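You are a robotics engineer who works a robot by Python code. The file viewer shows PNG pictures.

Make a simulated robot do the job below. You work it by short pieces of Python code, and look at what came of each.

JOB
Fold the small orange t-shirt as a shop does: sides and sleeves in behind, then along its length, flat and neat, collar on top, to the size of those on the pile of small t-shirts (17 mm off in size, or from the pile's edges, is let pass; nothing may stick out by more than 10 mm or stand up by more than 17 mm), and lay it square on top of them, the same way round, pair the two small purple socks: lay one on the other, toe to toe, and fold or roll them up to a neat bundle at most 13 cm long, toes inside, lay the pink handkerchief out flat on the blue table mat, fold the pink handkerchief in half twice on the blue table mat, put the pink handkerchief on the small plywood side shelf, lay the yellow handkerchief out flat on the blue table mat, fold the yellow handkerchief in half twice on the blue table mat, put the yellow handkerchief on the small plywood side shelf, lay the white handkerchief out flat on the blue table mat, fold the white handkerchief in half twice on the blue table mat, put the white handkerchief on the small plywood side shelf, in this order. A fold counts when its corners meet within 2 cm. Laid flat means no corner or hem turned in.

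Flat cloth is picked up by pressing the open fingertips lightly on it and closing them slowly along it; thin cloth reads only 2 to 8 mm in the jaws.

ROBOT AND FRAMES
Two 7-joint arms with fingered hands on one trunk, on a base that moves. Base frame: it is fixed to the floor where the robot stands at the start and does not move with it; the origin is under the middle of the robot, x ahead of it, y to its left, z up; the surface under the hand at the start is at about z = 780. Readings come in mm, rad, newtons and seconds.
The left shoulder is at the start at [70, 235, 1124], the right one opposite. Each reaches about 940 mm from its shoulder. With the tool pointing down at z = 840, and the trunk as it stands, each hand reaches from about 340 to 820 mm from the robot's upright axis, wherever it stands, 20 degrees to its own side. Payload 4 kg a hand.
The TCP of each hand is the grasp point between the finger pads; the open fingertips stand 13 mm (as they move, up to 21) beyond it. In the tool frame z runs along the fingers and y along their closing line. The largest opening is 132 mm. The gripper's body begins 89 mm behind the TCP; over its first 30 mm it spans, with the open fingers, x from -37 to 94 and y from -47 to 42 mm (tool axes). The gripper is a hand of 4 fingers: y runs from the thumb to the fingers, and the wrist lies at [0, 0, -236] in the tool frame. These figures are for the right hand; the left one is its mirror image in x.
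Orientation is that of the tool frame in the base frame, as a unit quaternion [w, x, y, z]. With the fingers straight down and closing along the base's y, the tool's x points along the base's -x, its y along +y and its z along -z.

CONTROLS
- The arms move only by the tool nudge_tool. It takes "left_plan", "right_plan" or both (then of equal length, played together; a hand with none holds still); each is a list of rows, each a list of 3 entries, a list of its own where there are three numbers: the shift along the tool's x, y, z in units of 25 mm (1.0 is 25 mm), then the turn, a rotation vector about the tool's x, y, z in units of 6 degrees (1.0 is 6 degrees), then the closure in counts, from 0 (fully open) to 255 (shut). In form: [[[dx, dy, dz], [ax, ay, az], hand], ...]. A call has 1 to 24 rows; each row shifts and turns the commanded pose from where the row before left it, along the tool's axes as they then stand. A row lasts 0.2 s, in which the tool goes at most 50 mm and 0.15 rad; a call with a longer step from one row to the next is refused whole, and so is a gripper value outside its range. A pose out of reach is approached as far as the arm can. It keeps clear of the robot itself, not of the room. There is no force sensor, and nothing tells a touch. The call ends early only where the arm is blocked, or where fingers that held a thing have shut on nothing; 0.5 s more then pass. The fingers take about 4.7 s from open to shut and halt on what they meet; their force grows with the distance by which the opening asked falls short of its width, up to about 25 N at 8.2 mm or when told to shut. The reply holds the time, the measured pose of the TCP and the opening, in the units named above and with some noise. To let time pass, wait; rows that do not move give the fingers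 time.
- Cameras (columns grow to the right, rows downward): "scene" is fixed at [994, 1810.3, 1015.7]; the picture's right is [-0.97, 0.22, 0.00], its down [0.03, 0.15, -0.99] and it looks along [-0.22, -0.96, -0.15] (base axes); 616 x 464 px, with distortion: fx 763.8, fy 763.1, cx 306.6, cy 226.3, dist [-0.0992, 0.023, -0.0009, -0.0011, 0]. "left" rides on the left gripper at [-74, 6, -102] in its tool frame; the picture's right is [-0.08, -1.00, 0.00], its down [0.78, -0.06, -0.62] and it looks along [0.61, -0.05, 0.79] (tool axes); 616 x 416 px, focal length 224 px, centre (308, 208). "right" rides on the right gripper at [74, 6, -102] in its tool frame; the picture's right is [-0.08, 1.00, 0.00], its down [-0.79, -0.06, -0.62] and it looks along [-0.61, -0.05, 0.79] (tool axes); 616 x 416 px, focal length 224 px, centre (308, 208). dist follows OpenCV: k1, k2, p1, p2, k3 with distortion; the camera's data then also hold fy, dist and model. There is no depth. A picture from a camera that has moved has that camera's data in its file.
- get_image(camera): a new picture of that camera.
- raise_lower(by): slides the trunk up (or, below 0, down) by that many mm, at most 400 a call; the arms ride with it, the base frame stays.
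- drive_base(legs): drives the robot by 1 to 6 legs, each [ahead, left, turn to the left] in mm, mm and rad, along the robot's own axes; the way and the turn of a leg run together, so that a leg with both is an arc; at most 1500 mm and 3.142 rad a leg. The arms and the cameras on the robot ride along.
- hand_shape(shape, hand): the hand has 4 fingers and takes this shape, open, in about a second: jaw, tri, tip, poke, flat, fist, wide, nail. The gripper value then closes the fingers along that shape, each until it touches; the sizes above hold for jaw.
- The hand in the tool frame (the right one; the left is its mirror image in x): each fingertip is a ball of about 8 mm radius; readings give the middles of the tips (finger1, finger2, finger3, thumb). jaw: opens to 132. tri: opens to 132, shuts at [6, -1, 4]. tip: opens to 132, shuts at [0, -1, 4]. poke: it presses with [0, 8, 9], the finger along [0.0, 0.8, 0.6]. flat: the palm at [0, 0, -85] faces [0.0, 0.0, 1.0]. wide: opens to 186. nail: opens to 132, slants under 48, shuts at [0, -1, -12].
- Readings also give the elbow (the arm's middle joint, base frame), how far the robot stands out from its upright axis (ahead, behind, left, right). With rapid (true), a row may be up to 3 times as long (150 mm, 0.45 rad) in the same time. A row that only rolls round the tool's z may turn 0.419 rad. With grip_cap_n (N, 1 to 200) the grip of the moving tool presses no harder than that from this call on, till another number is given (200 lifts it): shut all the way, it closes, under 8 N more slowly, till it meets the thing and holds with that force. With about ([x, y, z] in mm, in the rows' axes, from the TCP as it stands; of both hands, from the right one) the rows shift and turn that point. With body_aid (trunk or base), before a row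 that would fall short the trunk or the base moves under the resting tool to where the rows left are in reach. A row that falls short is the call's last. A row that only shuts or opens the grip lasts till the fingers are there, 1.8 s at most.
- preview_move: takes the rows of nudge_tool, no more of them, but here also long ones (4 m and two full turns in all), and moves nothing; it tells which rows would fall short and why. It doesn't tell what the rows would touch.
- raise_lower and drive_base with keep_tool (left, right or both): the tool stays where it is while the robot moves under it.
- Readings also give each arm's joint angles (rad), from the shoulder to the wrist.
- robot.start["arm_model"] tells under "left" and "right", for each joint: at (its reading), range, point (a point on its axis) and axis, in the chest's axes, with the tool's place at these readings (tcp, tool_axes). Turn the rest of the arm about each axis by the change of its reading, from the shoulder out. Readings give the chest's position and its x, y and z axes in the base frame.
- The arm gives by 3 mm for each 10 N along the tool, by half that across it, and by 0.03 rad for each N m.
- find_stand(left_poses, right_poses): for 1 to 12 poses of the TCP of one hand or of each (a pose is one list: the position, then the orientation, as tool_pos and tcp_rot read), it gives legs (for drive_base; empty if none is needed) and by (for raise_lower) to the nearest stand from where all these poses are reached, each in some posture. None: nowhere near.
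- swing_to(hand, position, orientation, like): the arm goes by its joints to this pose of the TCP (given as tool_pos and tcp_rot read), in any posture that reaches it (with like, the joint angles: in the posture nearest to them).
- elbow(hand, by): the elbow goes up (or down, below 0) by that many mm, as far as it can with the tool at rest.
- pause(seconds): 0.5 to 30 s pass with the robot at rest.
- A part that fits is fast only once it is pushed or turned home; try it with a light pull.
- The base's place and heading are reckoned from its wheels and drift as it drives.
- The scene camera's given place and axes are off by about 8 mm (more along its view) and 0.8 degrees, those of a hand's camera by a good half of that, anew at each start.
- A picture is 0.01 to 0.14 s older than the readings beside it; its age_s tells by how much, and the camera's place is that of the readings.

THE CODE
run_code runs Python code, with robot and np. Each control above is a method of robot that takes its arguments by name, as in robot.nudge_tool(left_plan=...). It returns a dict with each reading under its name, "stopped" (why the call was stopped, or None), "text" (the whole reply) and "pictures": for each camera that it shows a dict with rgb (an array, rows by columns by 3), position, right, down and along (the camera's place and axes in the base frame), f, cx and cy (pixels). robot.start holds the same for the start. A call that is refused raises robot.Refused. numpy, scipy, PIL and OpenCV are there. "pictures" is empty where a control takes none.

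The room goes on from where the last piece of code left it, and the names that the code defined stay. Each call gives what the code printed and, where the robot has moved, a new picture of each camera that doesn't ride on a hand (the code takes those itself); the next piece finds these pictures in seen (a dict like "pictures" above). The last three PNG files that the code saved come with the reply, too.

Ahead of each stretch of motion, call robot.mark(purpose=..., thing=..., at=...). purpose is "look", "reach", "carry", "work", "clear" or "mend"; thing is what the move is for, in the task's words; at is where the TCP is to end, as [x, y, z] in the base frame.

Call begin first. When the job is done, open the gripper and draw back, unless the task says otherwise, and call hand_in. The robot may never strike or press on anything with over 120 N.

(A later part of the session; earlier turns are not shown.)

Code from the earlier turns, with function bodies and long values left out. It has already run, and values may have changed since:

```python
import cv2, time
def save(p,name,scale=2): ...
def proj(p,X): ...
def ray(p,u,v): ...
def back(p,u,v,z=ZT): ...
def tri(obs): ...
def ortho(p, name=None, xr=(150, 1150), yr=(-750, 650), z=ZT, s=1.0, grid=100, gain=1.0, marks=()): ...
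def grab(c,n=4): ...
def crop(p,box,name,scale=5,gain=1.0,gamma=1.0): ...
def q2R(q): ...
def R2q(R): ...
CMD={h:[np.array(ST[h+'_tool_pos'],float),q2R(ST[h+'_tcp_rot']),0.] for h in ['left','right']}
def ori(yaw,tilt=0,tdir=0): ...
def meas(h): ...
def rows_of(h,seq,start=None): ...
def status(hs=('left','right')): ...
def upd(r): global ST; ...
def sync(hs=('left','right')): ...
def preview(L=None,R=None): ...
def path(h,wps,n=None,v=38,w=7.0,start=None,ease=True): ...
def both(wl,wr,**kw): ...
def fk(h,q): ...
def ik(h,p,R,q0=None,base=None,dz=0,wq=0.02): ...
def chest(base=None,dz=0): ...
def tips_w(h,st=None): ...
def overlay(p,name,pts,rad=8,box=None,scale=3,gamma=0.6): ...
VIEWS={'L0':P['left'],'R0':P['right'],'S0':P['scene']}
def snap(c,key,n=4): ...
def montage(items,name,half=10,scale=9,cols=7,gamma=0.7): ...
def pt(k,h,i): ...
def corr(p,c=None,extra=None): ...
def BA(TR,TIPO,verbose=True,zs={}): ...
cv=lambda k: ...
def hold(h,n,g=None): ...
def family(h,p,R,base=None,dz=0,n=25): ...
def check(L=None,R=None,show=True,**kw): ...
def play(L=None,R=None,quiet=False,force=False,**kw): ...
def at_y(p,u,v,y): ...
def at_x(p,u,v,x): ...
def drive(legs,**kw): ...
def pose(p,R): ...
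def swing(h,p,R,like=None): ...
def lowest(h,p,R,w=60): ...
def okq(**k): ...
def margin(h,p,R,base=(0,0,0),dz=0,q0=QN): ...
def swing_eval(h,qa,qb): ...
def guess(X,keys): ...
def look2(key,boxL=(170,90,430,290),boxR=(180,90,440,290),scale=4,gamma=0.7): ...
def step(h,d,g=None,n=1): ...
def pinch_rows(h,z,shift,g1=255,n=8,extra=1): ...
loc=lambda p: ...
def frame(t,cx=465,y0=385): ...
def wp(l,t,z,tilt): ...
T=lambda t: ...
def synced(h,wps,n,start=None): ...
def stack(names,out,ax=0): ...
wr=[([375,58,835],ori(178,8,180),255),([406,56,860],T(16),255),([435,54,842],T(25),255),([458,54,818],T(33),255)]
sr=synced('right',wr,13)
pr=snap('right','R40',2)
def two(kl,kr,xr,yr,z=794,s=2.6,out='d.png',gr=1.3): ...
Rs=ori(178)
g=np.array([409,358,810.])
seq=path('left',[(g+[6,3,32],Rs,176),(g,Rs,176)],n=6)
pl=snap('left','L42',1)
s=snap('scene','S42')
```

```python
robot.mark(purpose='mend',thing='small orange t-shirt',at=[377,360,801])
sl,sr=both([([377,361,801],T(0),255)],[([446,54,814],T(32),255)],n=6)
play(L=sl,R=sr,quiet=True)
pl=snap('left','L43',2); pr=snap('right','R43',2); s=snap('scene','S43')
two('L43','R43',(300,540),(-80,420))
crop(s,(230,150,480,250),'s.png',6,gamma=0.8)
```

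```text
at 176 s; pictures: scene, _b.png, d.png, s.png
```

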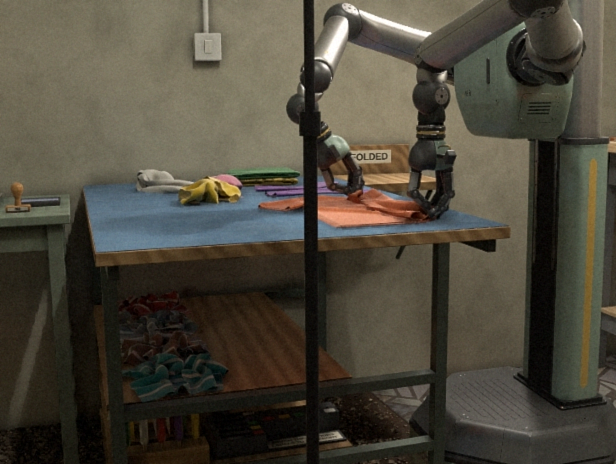

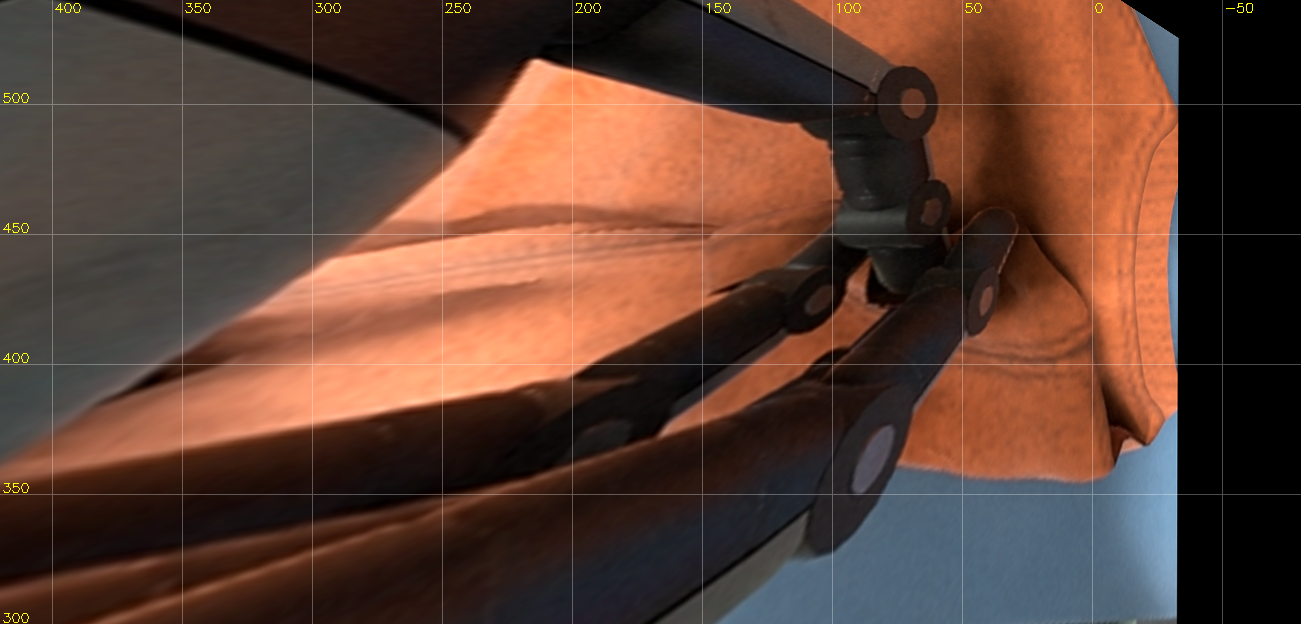

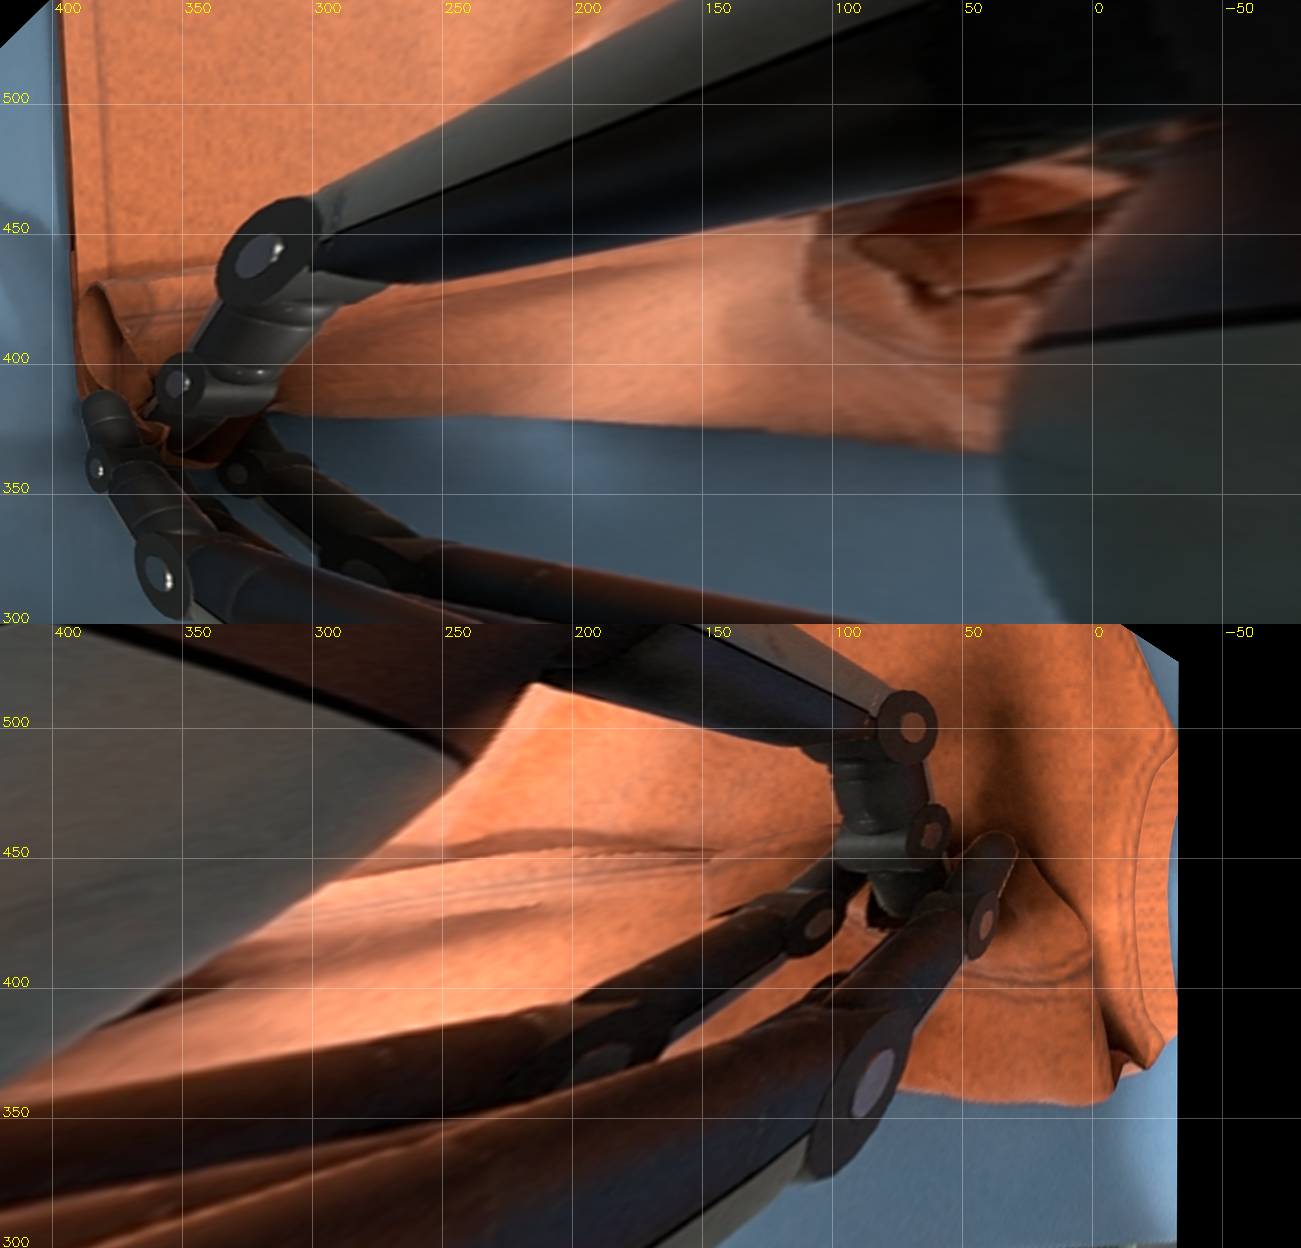

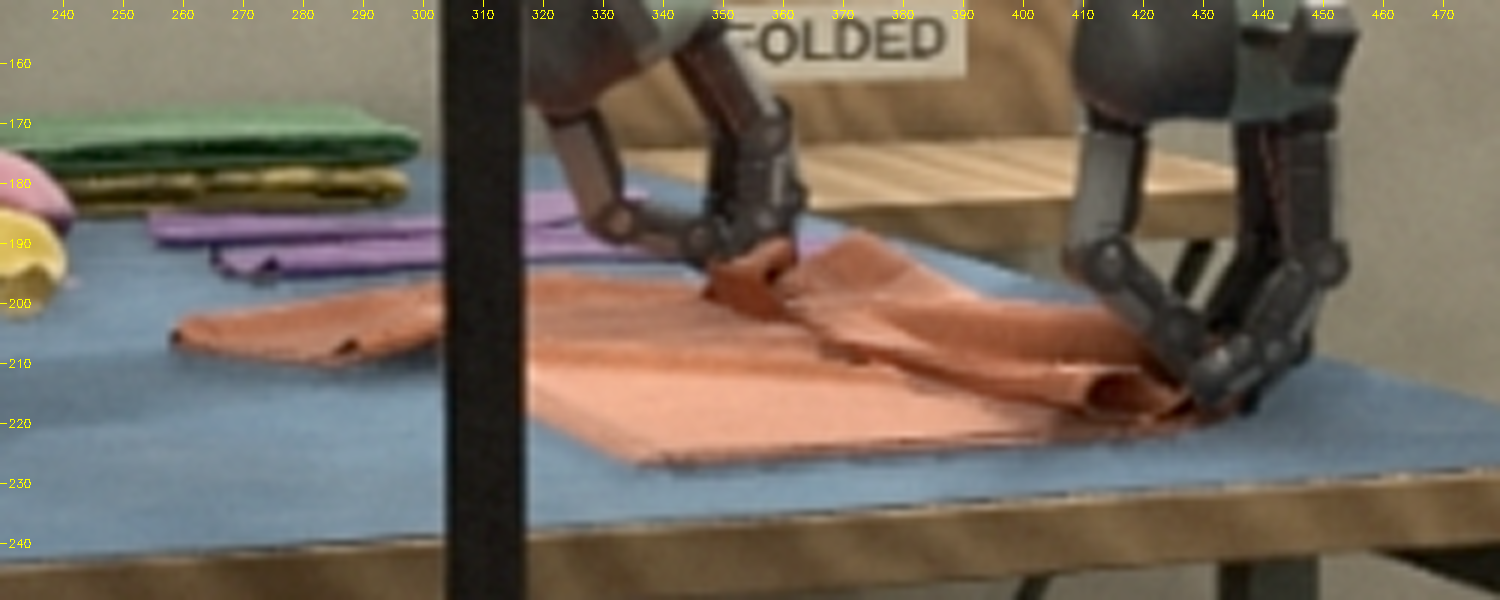

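```python
robot.mark(purpose='clear',thing='small orange t-shirt',at=[520,370,900])
pl0=CMD['left'][0].copy(); pr0=CMD['right'][0].copy()
sl=[(pl0+[-3.2*(i+1),0,0.7*(i+1)],T(0),255-10.6*(i+1)) for i in range(6)]
e=sl[-1][0]
sl+=[(e+[-7*(i+1),0,0],T(0),191) for i in range(5)]
sl+=path('left',[(e+[-30,0,35],T(5),185),([480,375,905],T(0),170)],start=sl[-1],n=12)
sr=[(pr0+[0,0,-1],T(26),255),(pr0+[1,0,-2],T(20),255),(pr0+[2,0,-3],T(14),255)]
for i in range(6): sr.append((pr0+[2+3.2*(i+1),0,-3],T(max(14-3.5*(i+1),0)),255-10.6*(i+1)))
e=sr[-1][0]
for i in range(6): sr.append((e+[9*(i+1),0,0],T(0),191))
sr+=path('right',[(e+[62,0,28],T(0),185),([520,20,895],T(0),170)],start=sr[-1],n=8)
print(len(sl),len(sr))
play(L=sl,R=sr)
pl=snap('left','L44',2); pr=snap('right','R44',2); s=snap('scene','S44')
two('L44','R44',(320,720),(-80,430),s=1.9)
crop(s,(230,150,480,250),'s.png',6,gamma=0.8); save(pl,'l.png')
```

```text
23 23
left hand would fall short: row 11 (row 11: joint 4, 5 at its end (1 is at the shoulder); short by 8.0 mm and 0.0 rad; another posture of the arm reaches the last pose; with body_aid the robot looks for a place from which the rows are in reach)
Traceback (most recent call last):
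  File "code72", line 14, in <module>
    play(L=sl,R=sr)
    ~~~~^^^^^^^^^^^
  File "code12", line 16, in play
    raise RuntimeError('not run: preview fails at chunk %d'%i)
RuntimeError: not run: preview fails at chunk 0
at 176 s; pictures: scene
```

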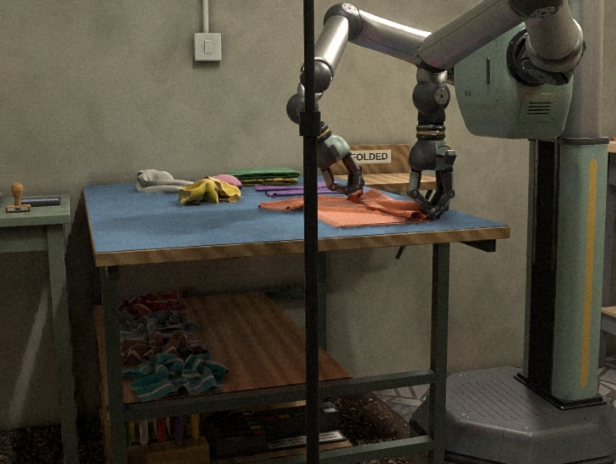

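```python
sl=[(pl0+[-3.2*(i+1),0,1.1*(i+1)],T(1.2*(i+1)),255-10.6*(i+1)) for i in range(6)]
e=sl[-1][0]
sl+=[(e+[-6.5*(i+1),0,0.4*(i+1)],T(7.2+1.2*(i+1)),191) for i in range(5)]
sl+=path('left',[(e+[-22,0,36],T(14),185),([480,375,905],T(0),170)],start=sl[-1],n=12)
play(L=sl,R=sr)
pl=snap('left','L44',2); pr=snap('right','R44',2); s=snap('scene','S44')
two('L44','R44',(320,720),(-80,430),s=1.9)
crop(s,(230,150,480,250),'s.png',6,gamma=0.8); save(pl,'l.png')
```

```text
left pos [480.6 375.2 905.4] err [0.6 0.2 0.4] rot err deg [-0.   0.2 -0.3] w 43.8 g 170 
   q [2.292, 0.843, -2.196, 2.053, -1.306, 0.37, -0.459] elbow [268.8, 580.0, 1275.0] 
   tips [[-22.8, 30.2, 4.8], [0.2, 29.8, 4.6], [23.4, 30.7, 5.5], [-0.9, -32.1, 4.3]]
right pos [520.7  20.  894.2] err [ 0.7  0.  -0.8] rot err deg [-0.1 -0.1 -0.2] w 43.4 g 170 
   q [2.225, 0.29, -2.182, 1.831, -1.028, 0.489, -0.084] elbow [349.1, -208.1, 1317.0] 
   tips [[23.0, 30.3, 5.0], [0.4, 30.8, 4.9], [-23.5, 29.4, 5.5], [0.4, -30.5, 3.7]]
t 181.7 base [-3.0, 103.0, 0.004] chest [14.1, 103.7, 1124.8] stopped None
at 182 s; pictures: scene, d.png, s.png, l.png
```

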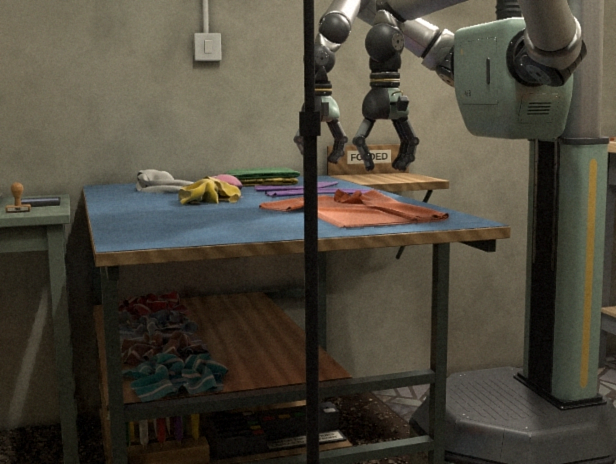

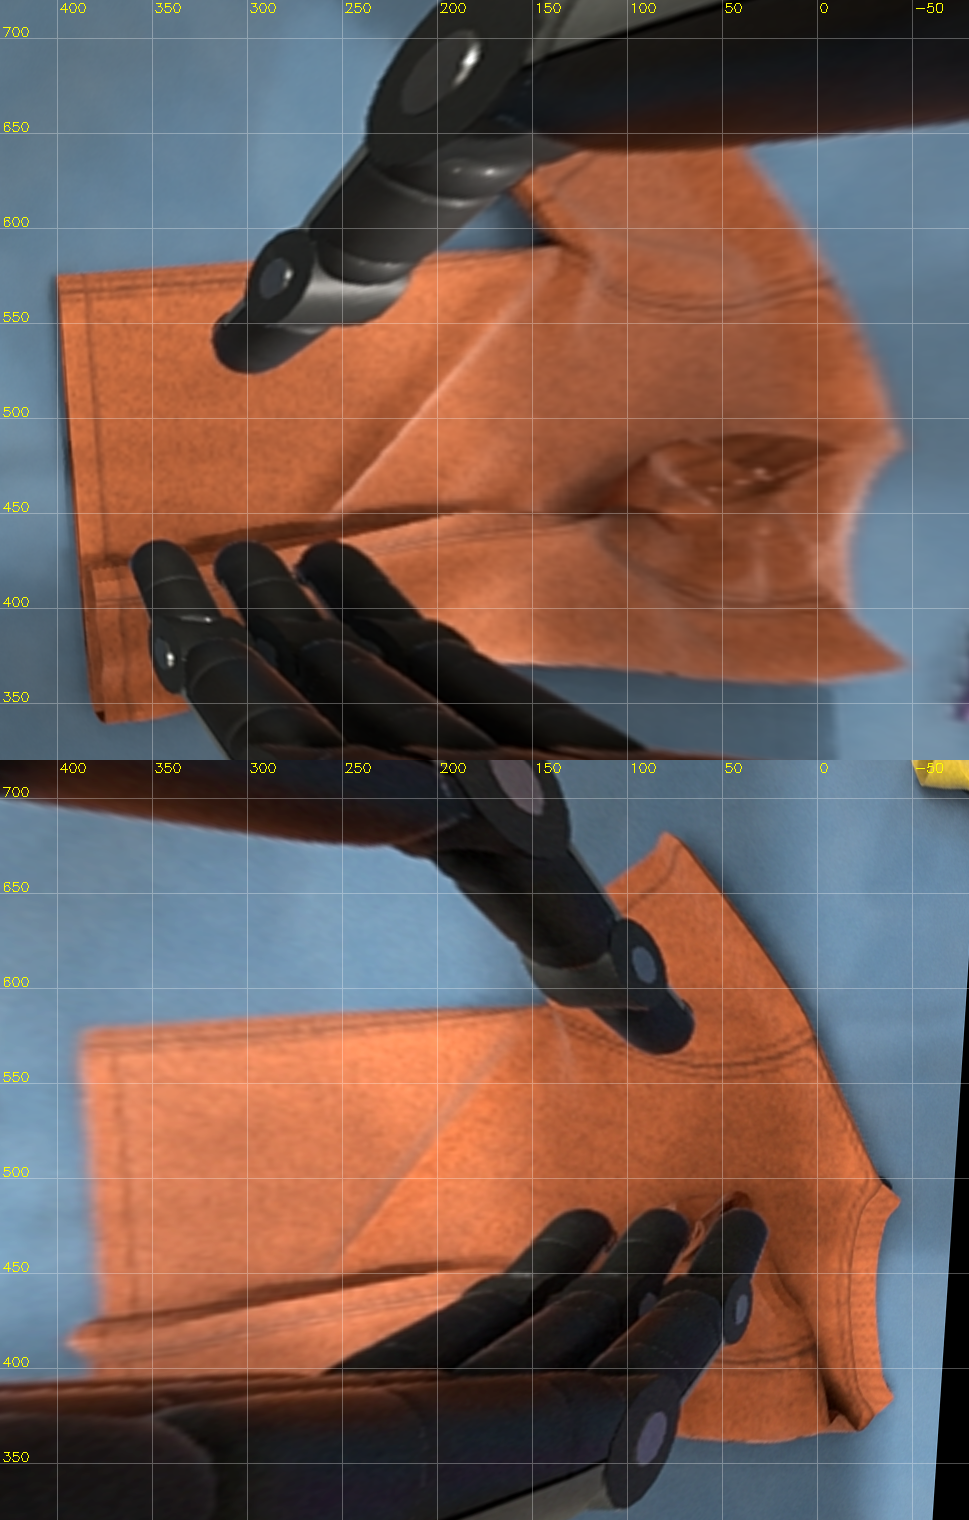

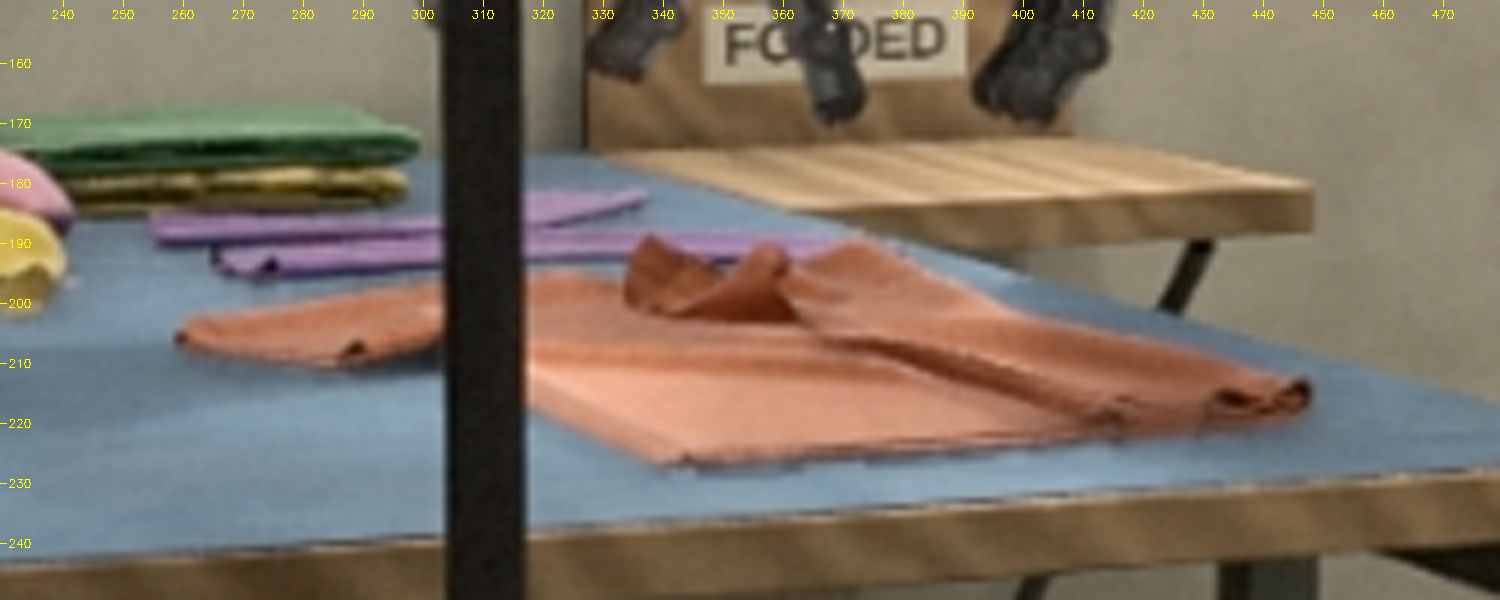

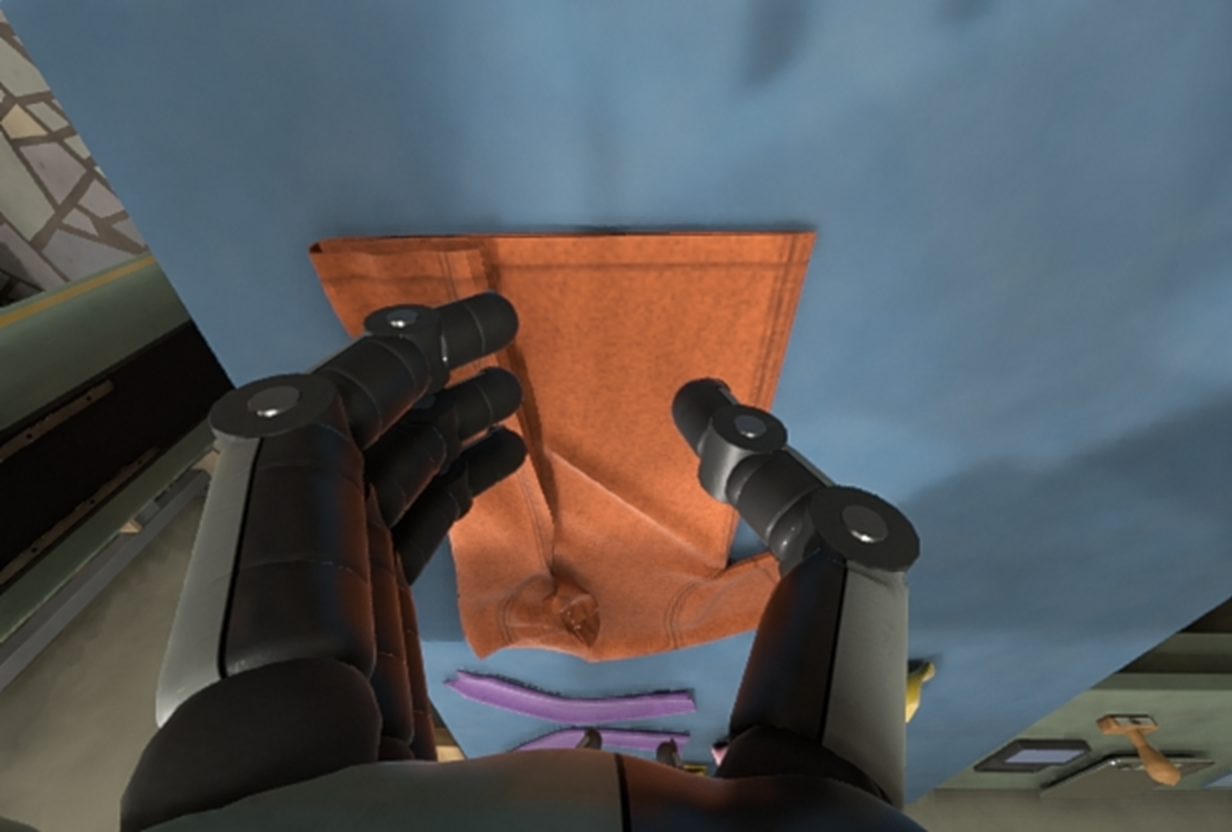

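```python
status()
look2('45')
```

```text
left pos [480.6 375.2 905.4] err [0.6 0.2 0.4] rot err deg [-0.   0.2 -0.3] w 43.8 g 170 
   q [2.292, 0.843, -2.196, 2.053, -1.306, 0.37, -0.459] elbow [268.8, 580.0, 1275.0] 
   tips [[-22.8, 30.2, 4.8], [0.2, 29.8, 4.6], [23.4, 30.7, 5.5], [-0.9, -32.1, 4.3]]
right pos [520.7  20.  894.2] err [ 0.7  0.  -0.8] rot err deg [-0.1 -0.1 -0.2] w 43.4 g 170 
   q [2.225, 0.29, -2.182, 1.831, -1.028, 0.489, -0.084] elbow [349.1, -208.1, 1317.0] 
   tips [[23.0, 30.3, 5.0], [0.4, 30.8, 4.9], [-23.5, 29.4, 5.5], [0.4, -30.5, 3.7]]
t 181.7 base [-3.0, 103.0, 0.004] chest [14.1, 103.7, 1124.8] stopped None
at 182 s; pictures: l.png, r.png
```

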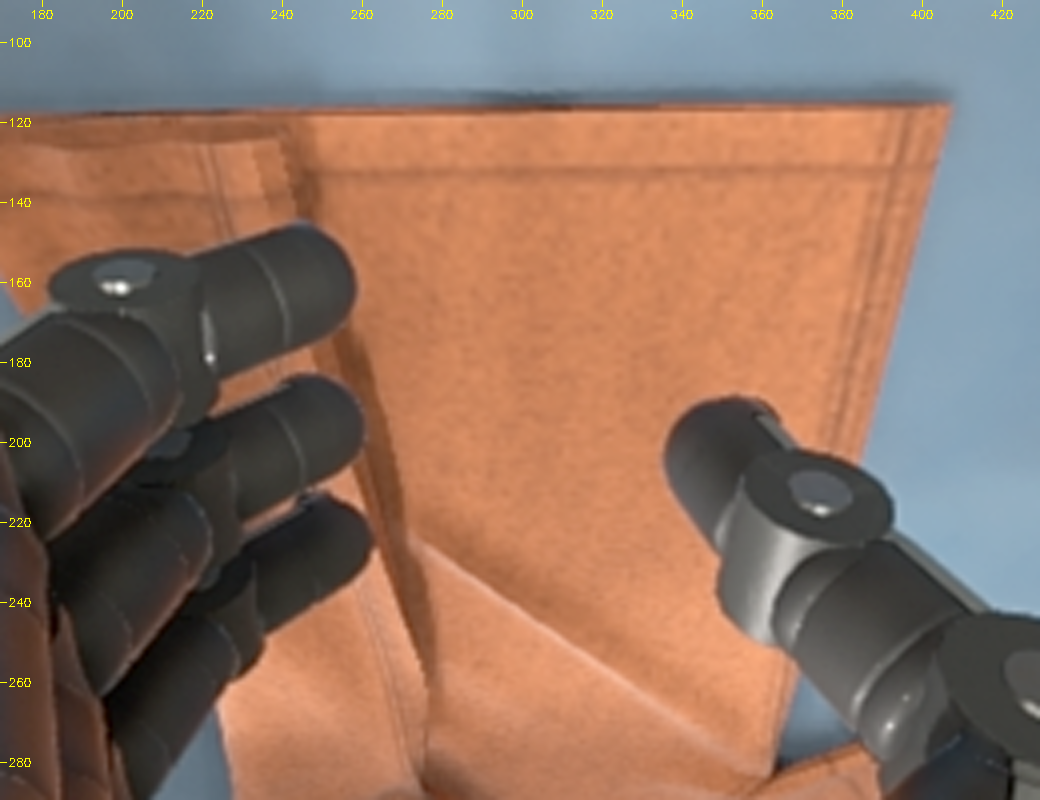

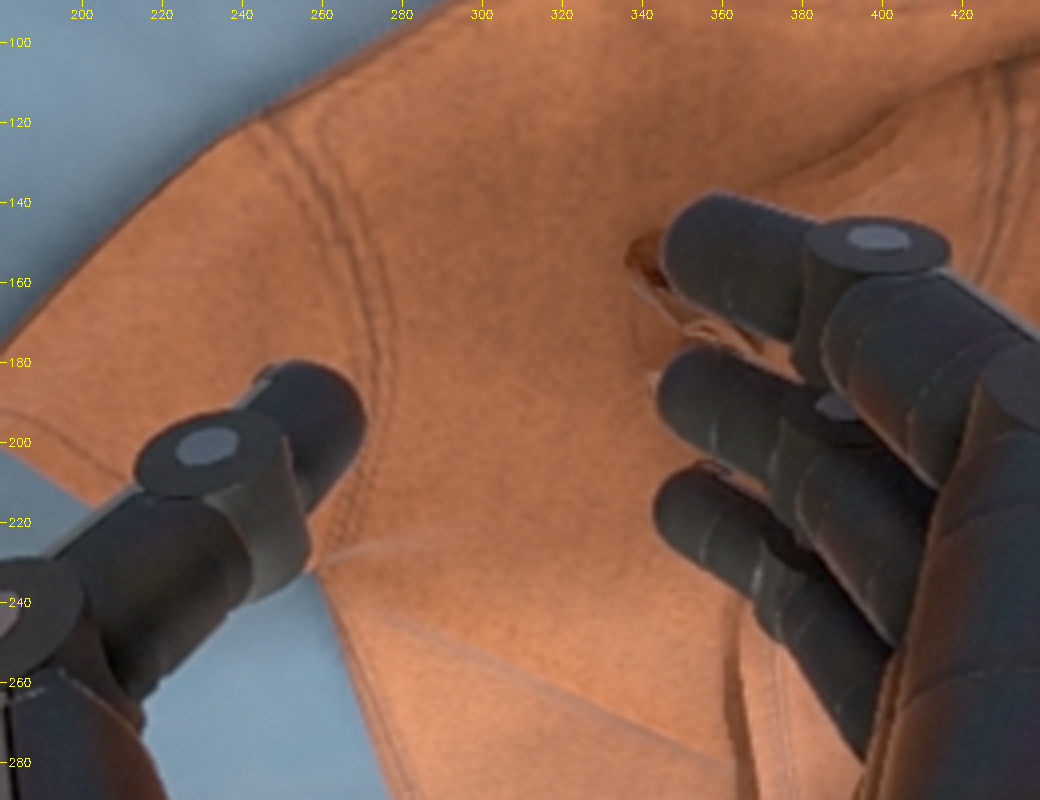

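```python
two('L45','R45',(300,750),(-100,450),z=788,s=2.0)
snap('scene','S45')
save(VIEWS['L45'],'l.png') if False else None
import PIL.Image as I
I.fromarray(np.vstack([VIEWS['L45']['rgb'],VIEWS['R45']['rgb']]).astype(np.uint8)).resize((616*2,832*2),I.LANCZOS).save('lr.png')
crop(VIEWS['S45'],(250,130,616,330),'s.png',scale=4)
```

```text
at 182 s; pictures: d.png, lr.png, s.png
```

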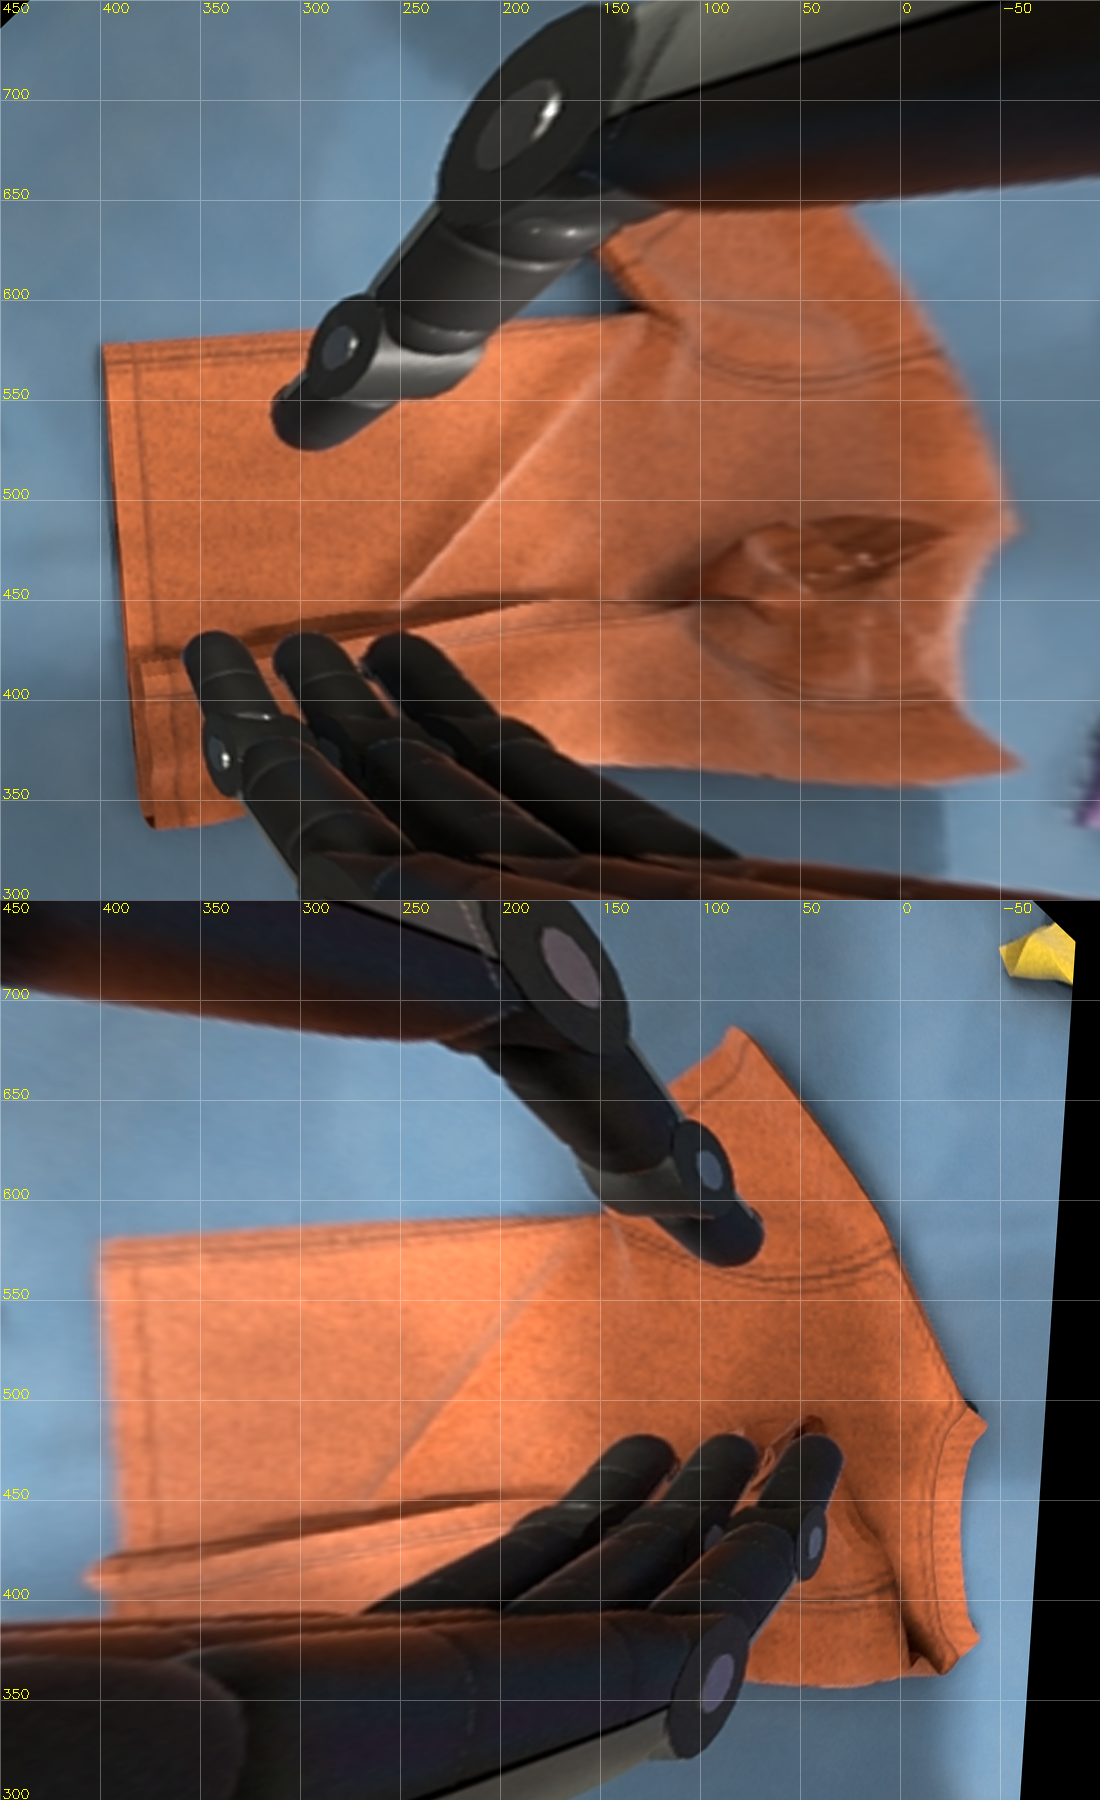

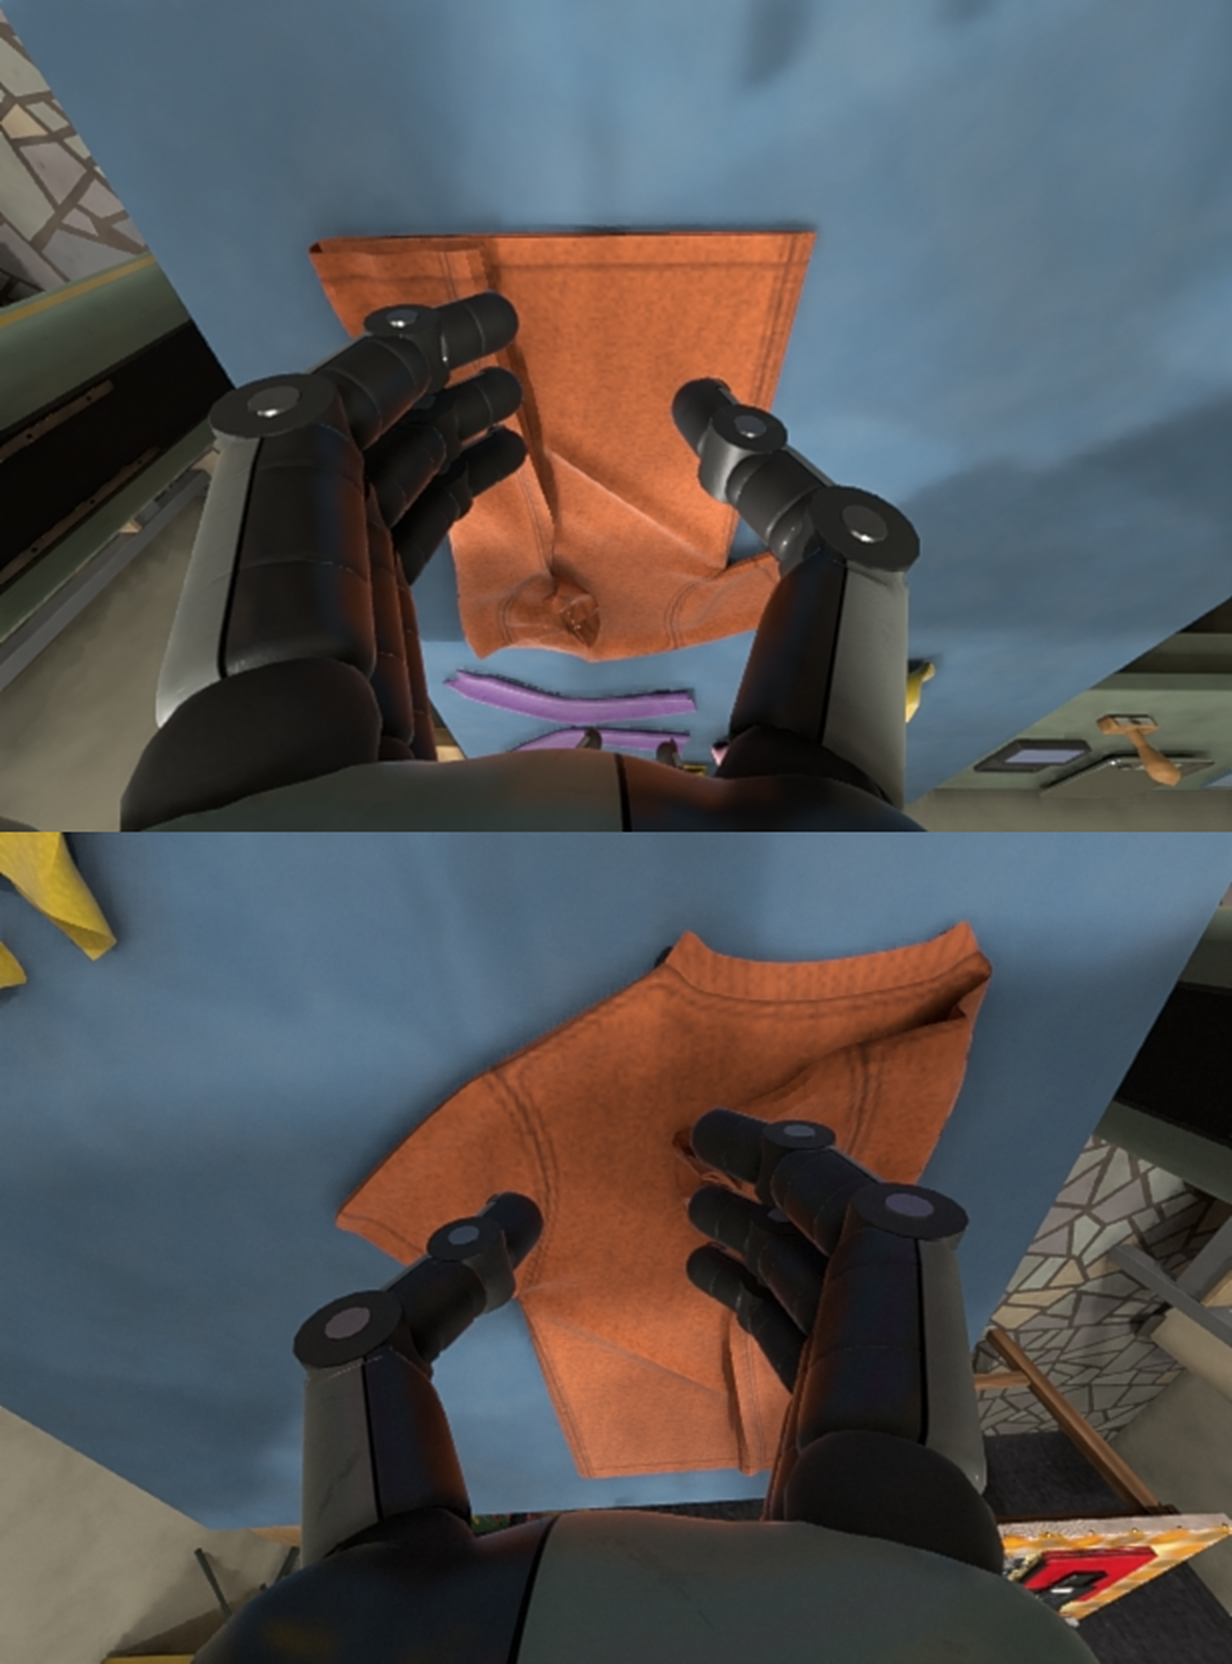

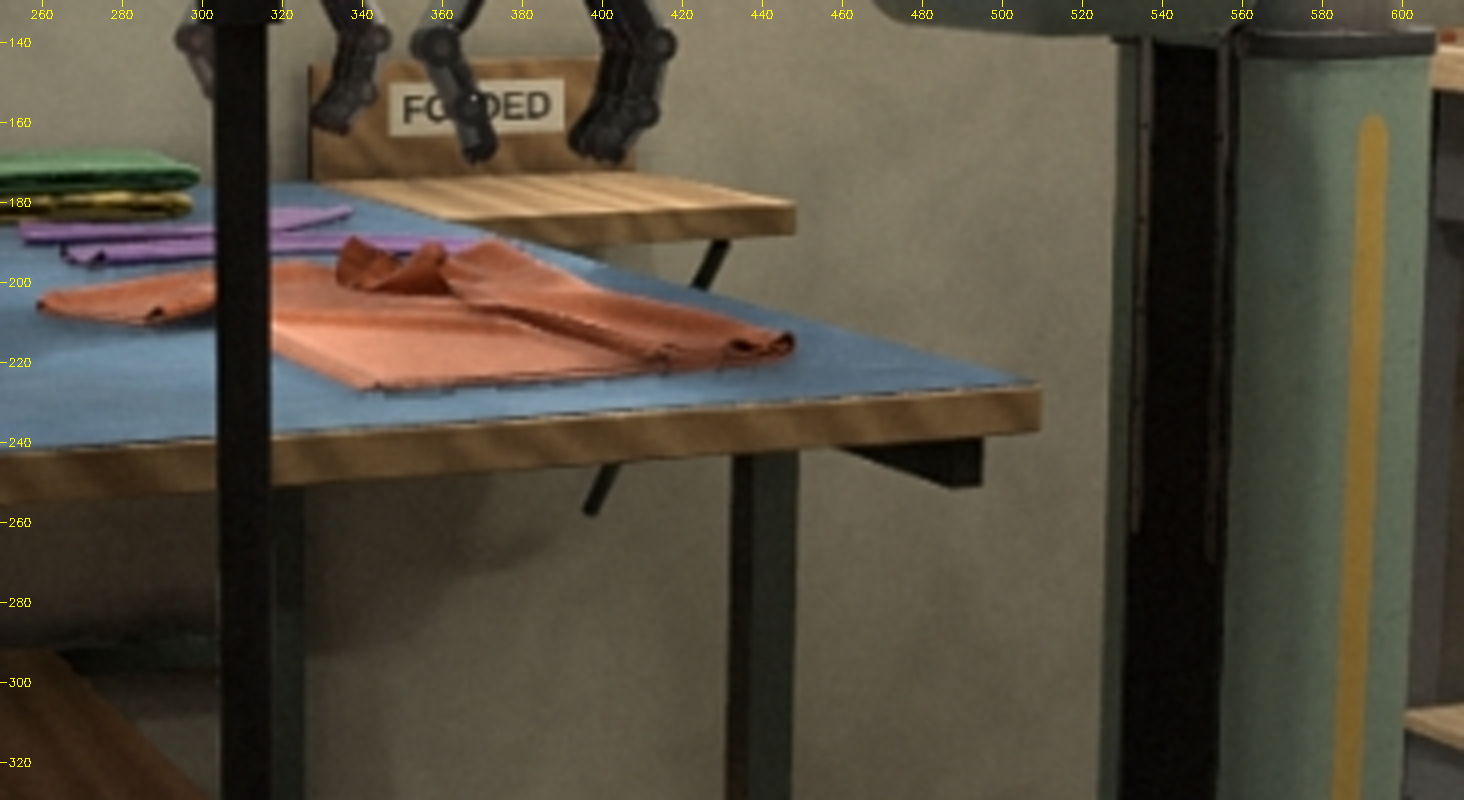

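```python
snap('scene','S45',n=12); snap('left','L45',n=10); snap('right','R45',n=10)
crop(VIEWS['S45'],(315,175,415,225),'s.png',scale=12,gamma=0.7)
crop(VIEWS['L45'],(215,260,325,340),'l.png',scale=11,gamma=0.7)
crop(VIEWS['R45'],(315,110,455,250),'r.png',scale=7,gamma=0.7)
```

```text
at 182 s; pictures: s.png, l.png, r.png
```

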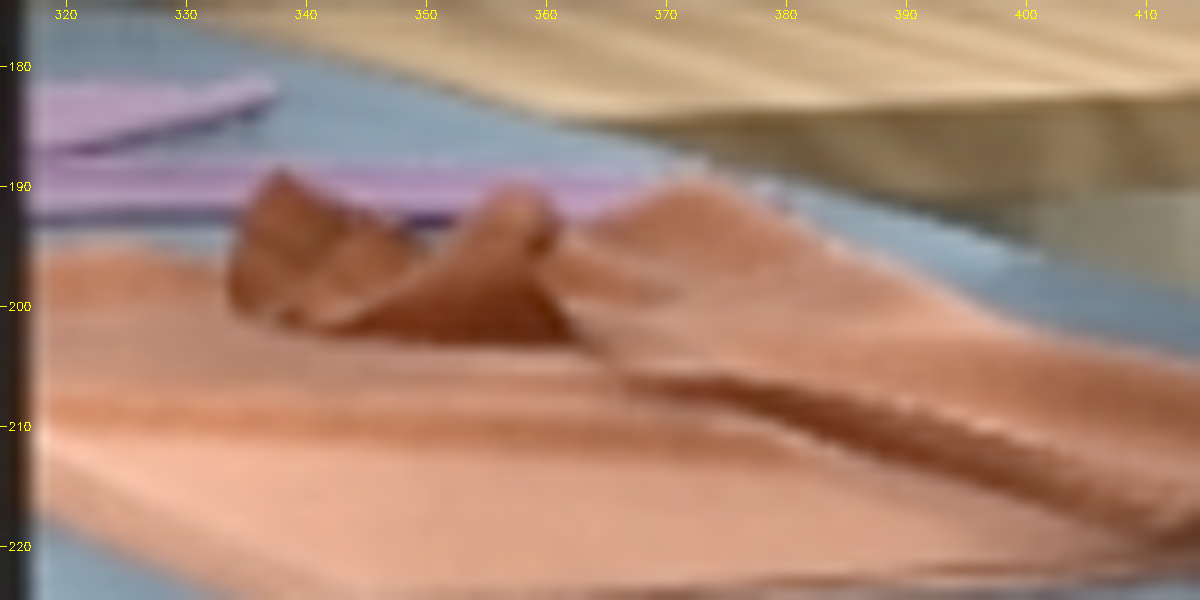

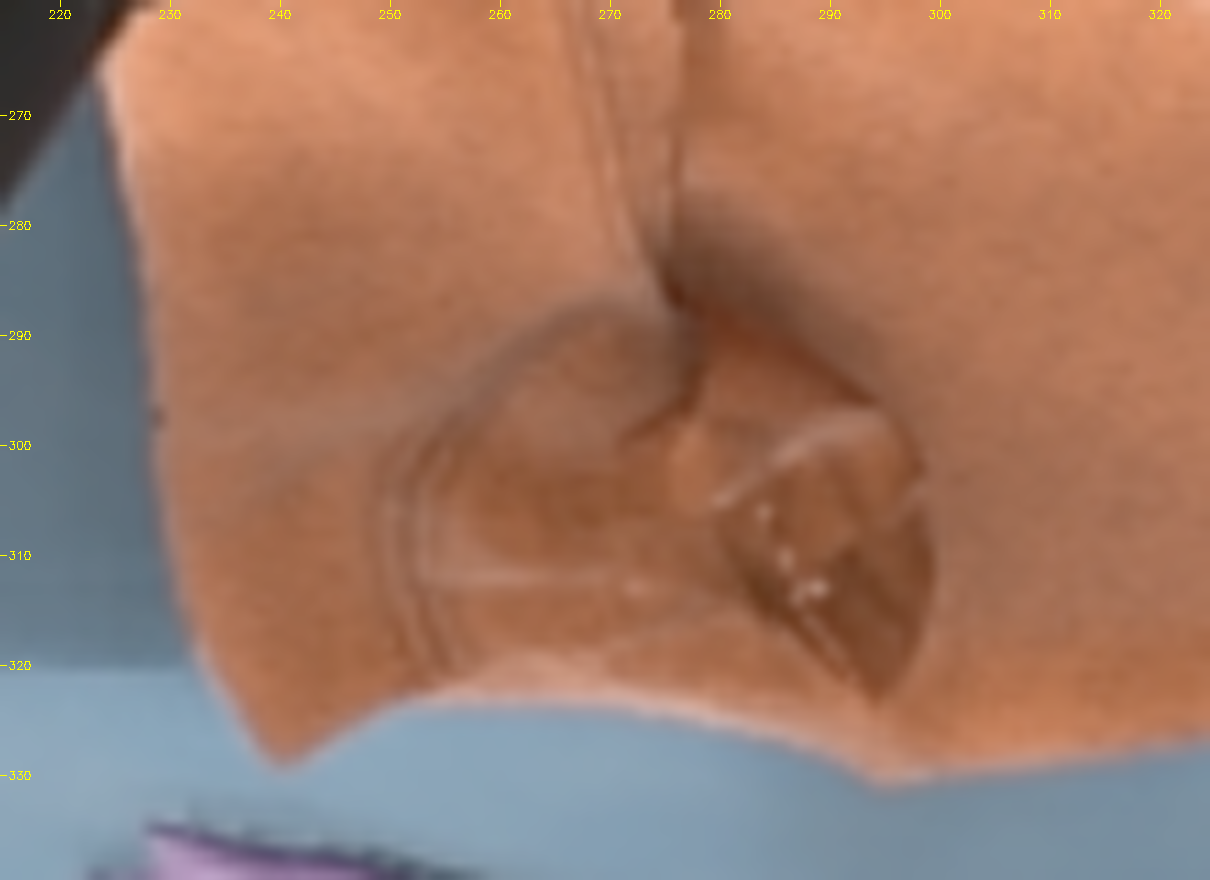

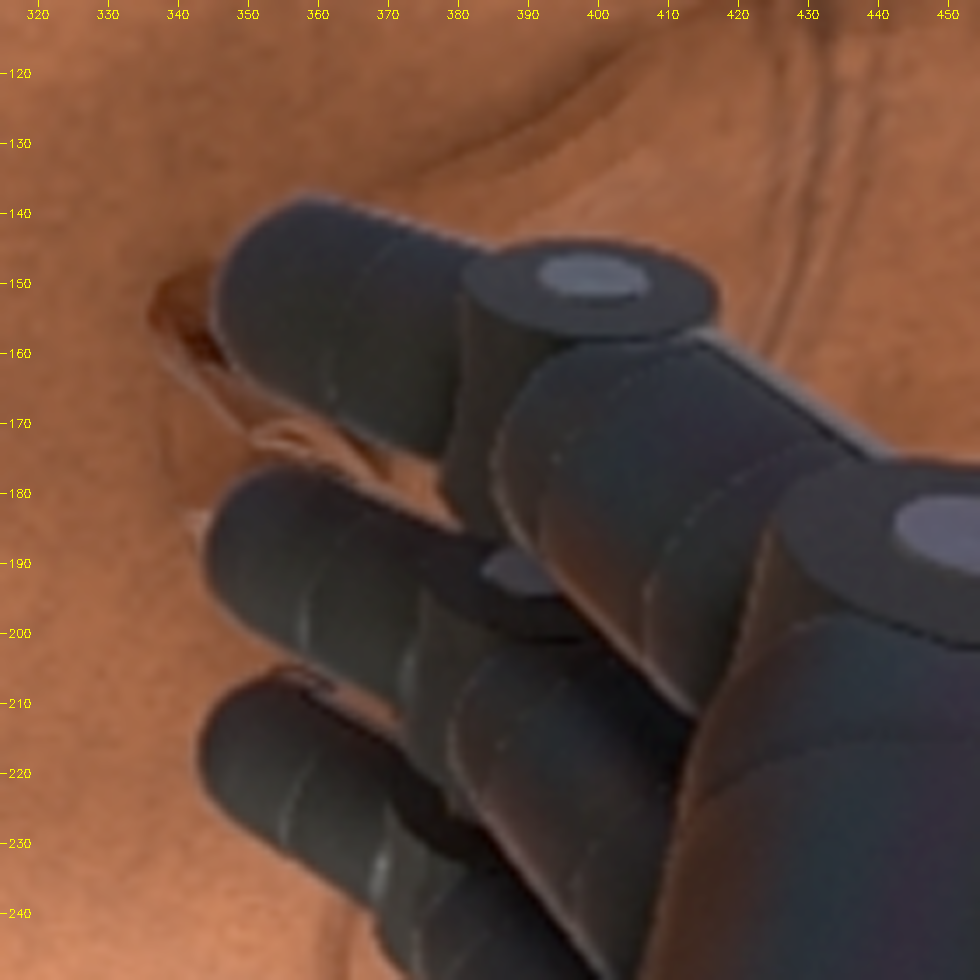

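```python
print(CMD['left'][0],CMD['left'][1].as_matrix().round(2) if hasattr(CMD['left'][1],'as_matrix') else CMD['left'][1])
print(ori(180,20,0).as_matrix().round(2))
print([ (j['range']) for j in robot.start['arm_model']['right']['joints']] if 'joints' in robot.start['arm_model']['right'] else robot.start['arm_model']['right'].keys())
```

```text
[480. 375. 905.] [[-0. -1.  0.]
 [-1.  0.  0.]
 [-0. -0. -1.]]
[[-0.  -0.9  0.3]
 [-1.   0.   0. ]
 [-0.  -0.3 -0.9]]
dict_keys(['at', 'range', 'point', 'axis', 'slides', 'tcp', 'tool_axes'])
at 182 s; pictures: none, as the robot has not moved
```

```python
S,Lc,Rc=cv('S45'),cv('L45'),cv('R45')
np.set_printoptions(precision=1,suppress=True)
print('tip',tri([(S,338,189),(Lc,294.3,323)]))
print('cuff mid low',tri([(S,341,202),(Lc,294,296.5)]))
print('lower corner',tri([(S,357.5,190),(Lc,279.5,305.5)]))
print('underarm',tri([(S,365,205),(Lc,275,286)]))
print('shoulder hump',tri([(S,373,189),(Lc,240.5,329.5)]))
print('far sleeve tip',back(Rc,168.5,195,786), tri([(S,259.5,204.5),(Rc,168.5,195)]))
print('far hem',back(Lc,407.5,115.7,785))
print(robot.start['arm_model']['right']['range'])
crop(VIEWS['R45'],(155,100,285,250),'r.png',scale=7,gamma=0.7)
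```

```text
tip (array([482.6,  44.7, 818.3]), [array([-0.3, -0.3]), array([-0.4, -0.5])])
cuff mid low (array([481.9,  77.2, 788.6]), [array([0.8, 0.5]), array([0.9, 0.8])])
lower corner (array([456.1, 112.8, 822.7]), [array([-1. , -0.5]), array([-1.3, -1.1])])
underarm (array([441.9, 115. , 787.9]), [array([-2.4, -1. ]), array([-3. , -2.1])])
shoulder hump (array([377.2,  -8.5, 809.1]), [array([-1.1, -0.4]), array([-1.2, -0.8])])
far sleeve tip [686.8  83.2 786. ] (array([681.8,  79.2, 792.4]), [array([0., 0.]), array([-0.,  0.])])
far hem [579.1 398.2 785. ]
[[-1.15192, 2.96706], [-0.40143, 2.56563], [-2.56563, 2.56563], [0.03491, 2.51327], [-1.46608, 1.46608], [-2.00713, 2.00713], [-3.00197, 3.00197]]
at 182 s; pictures: r.png
```

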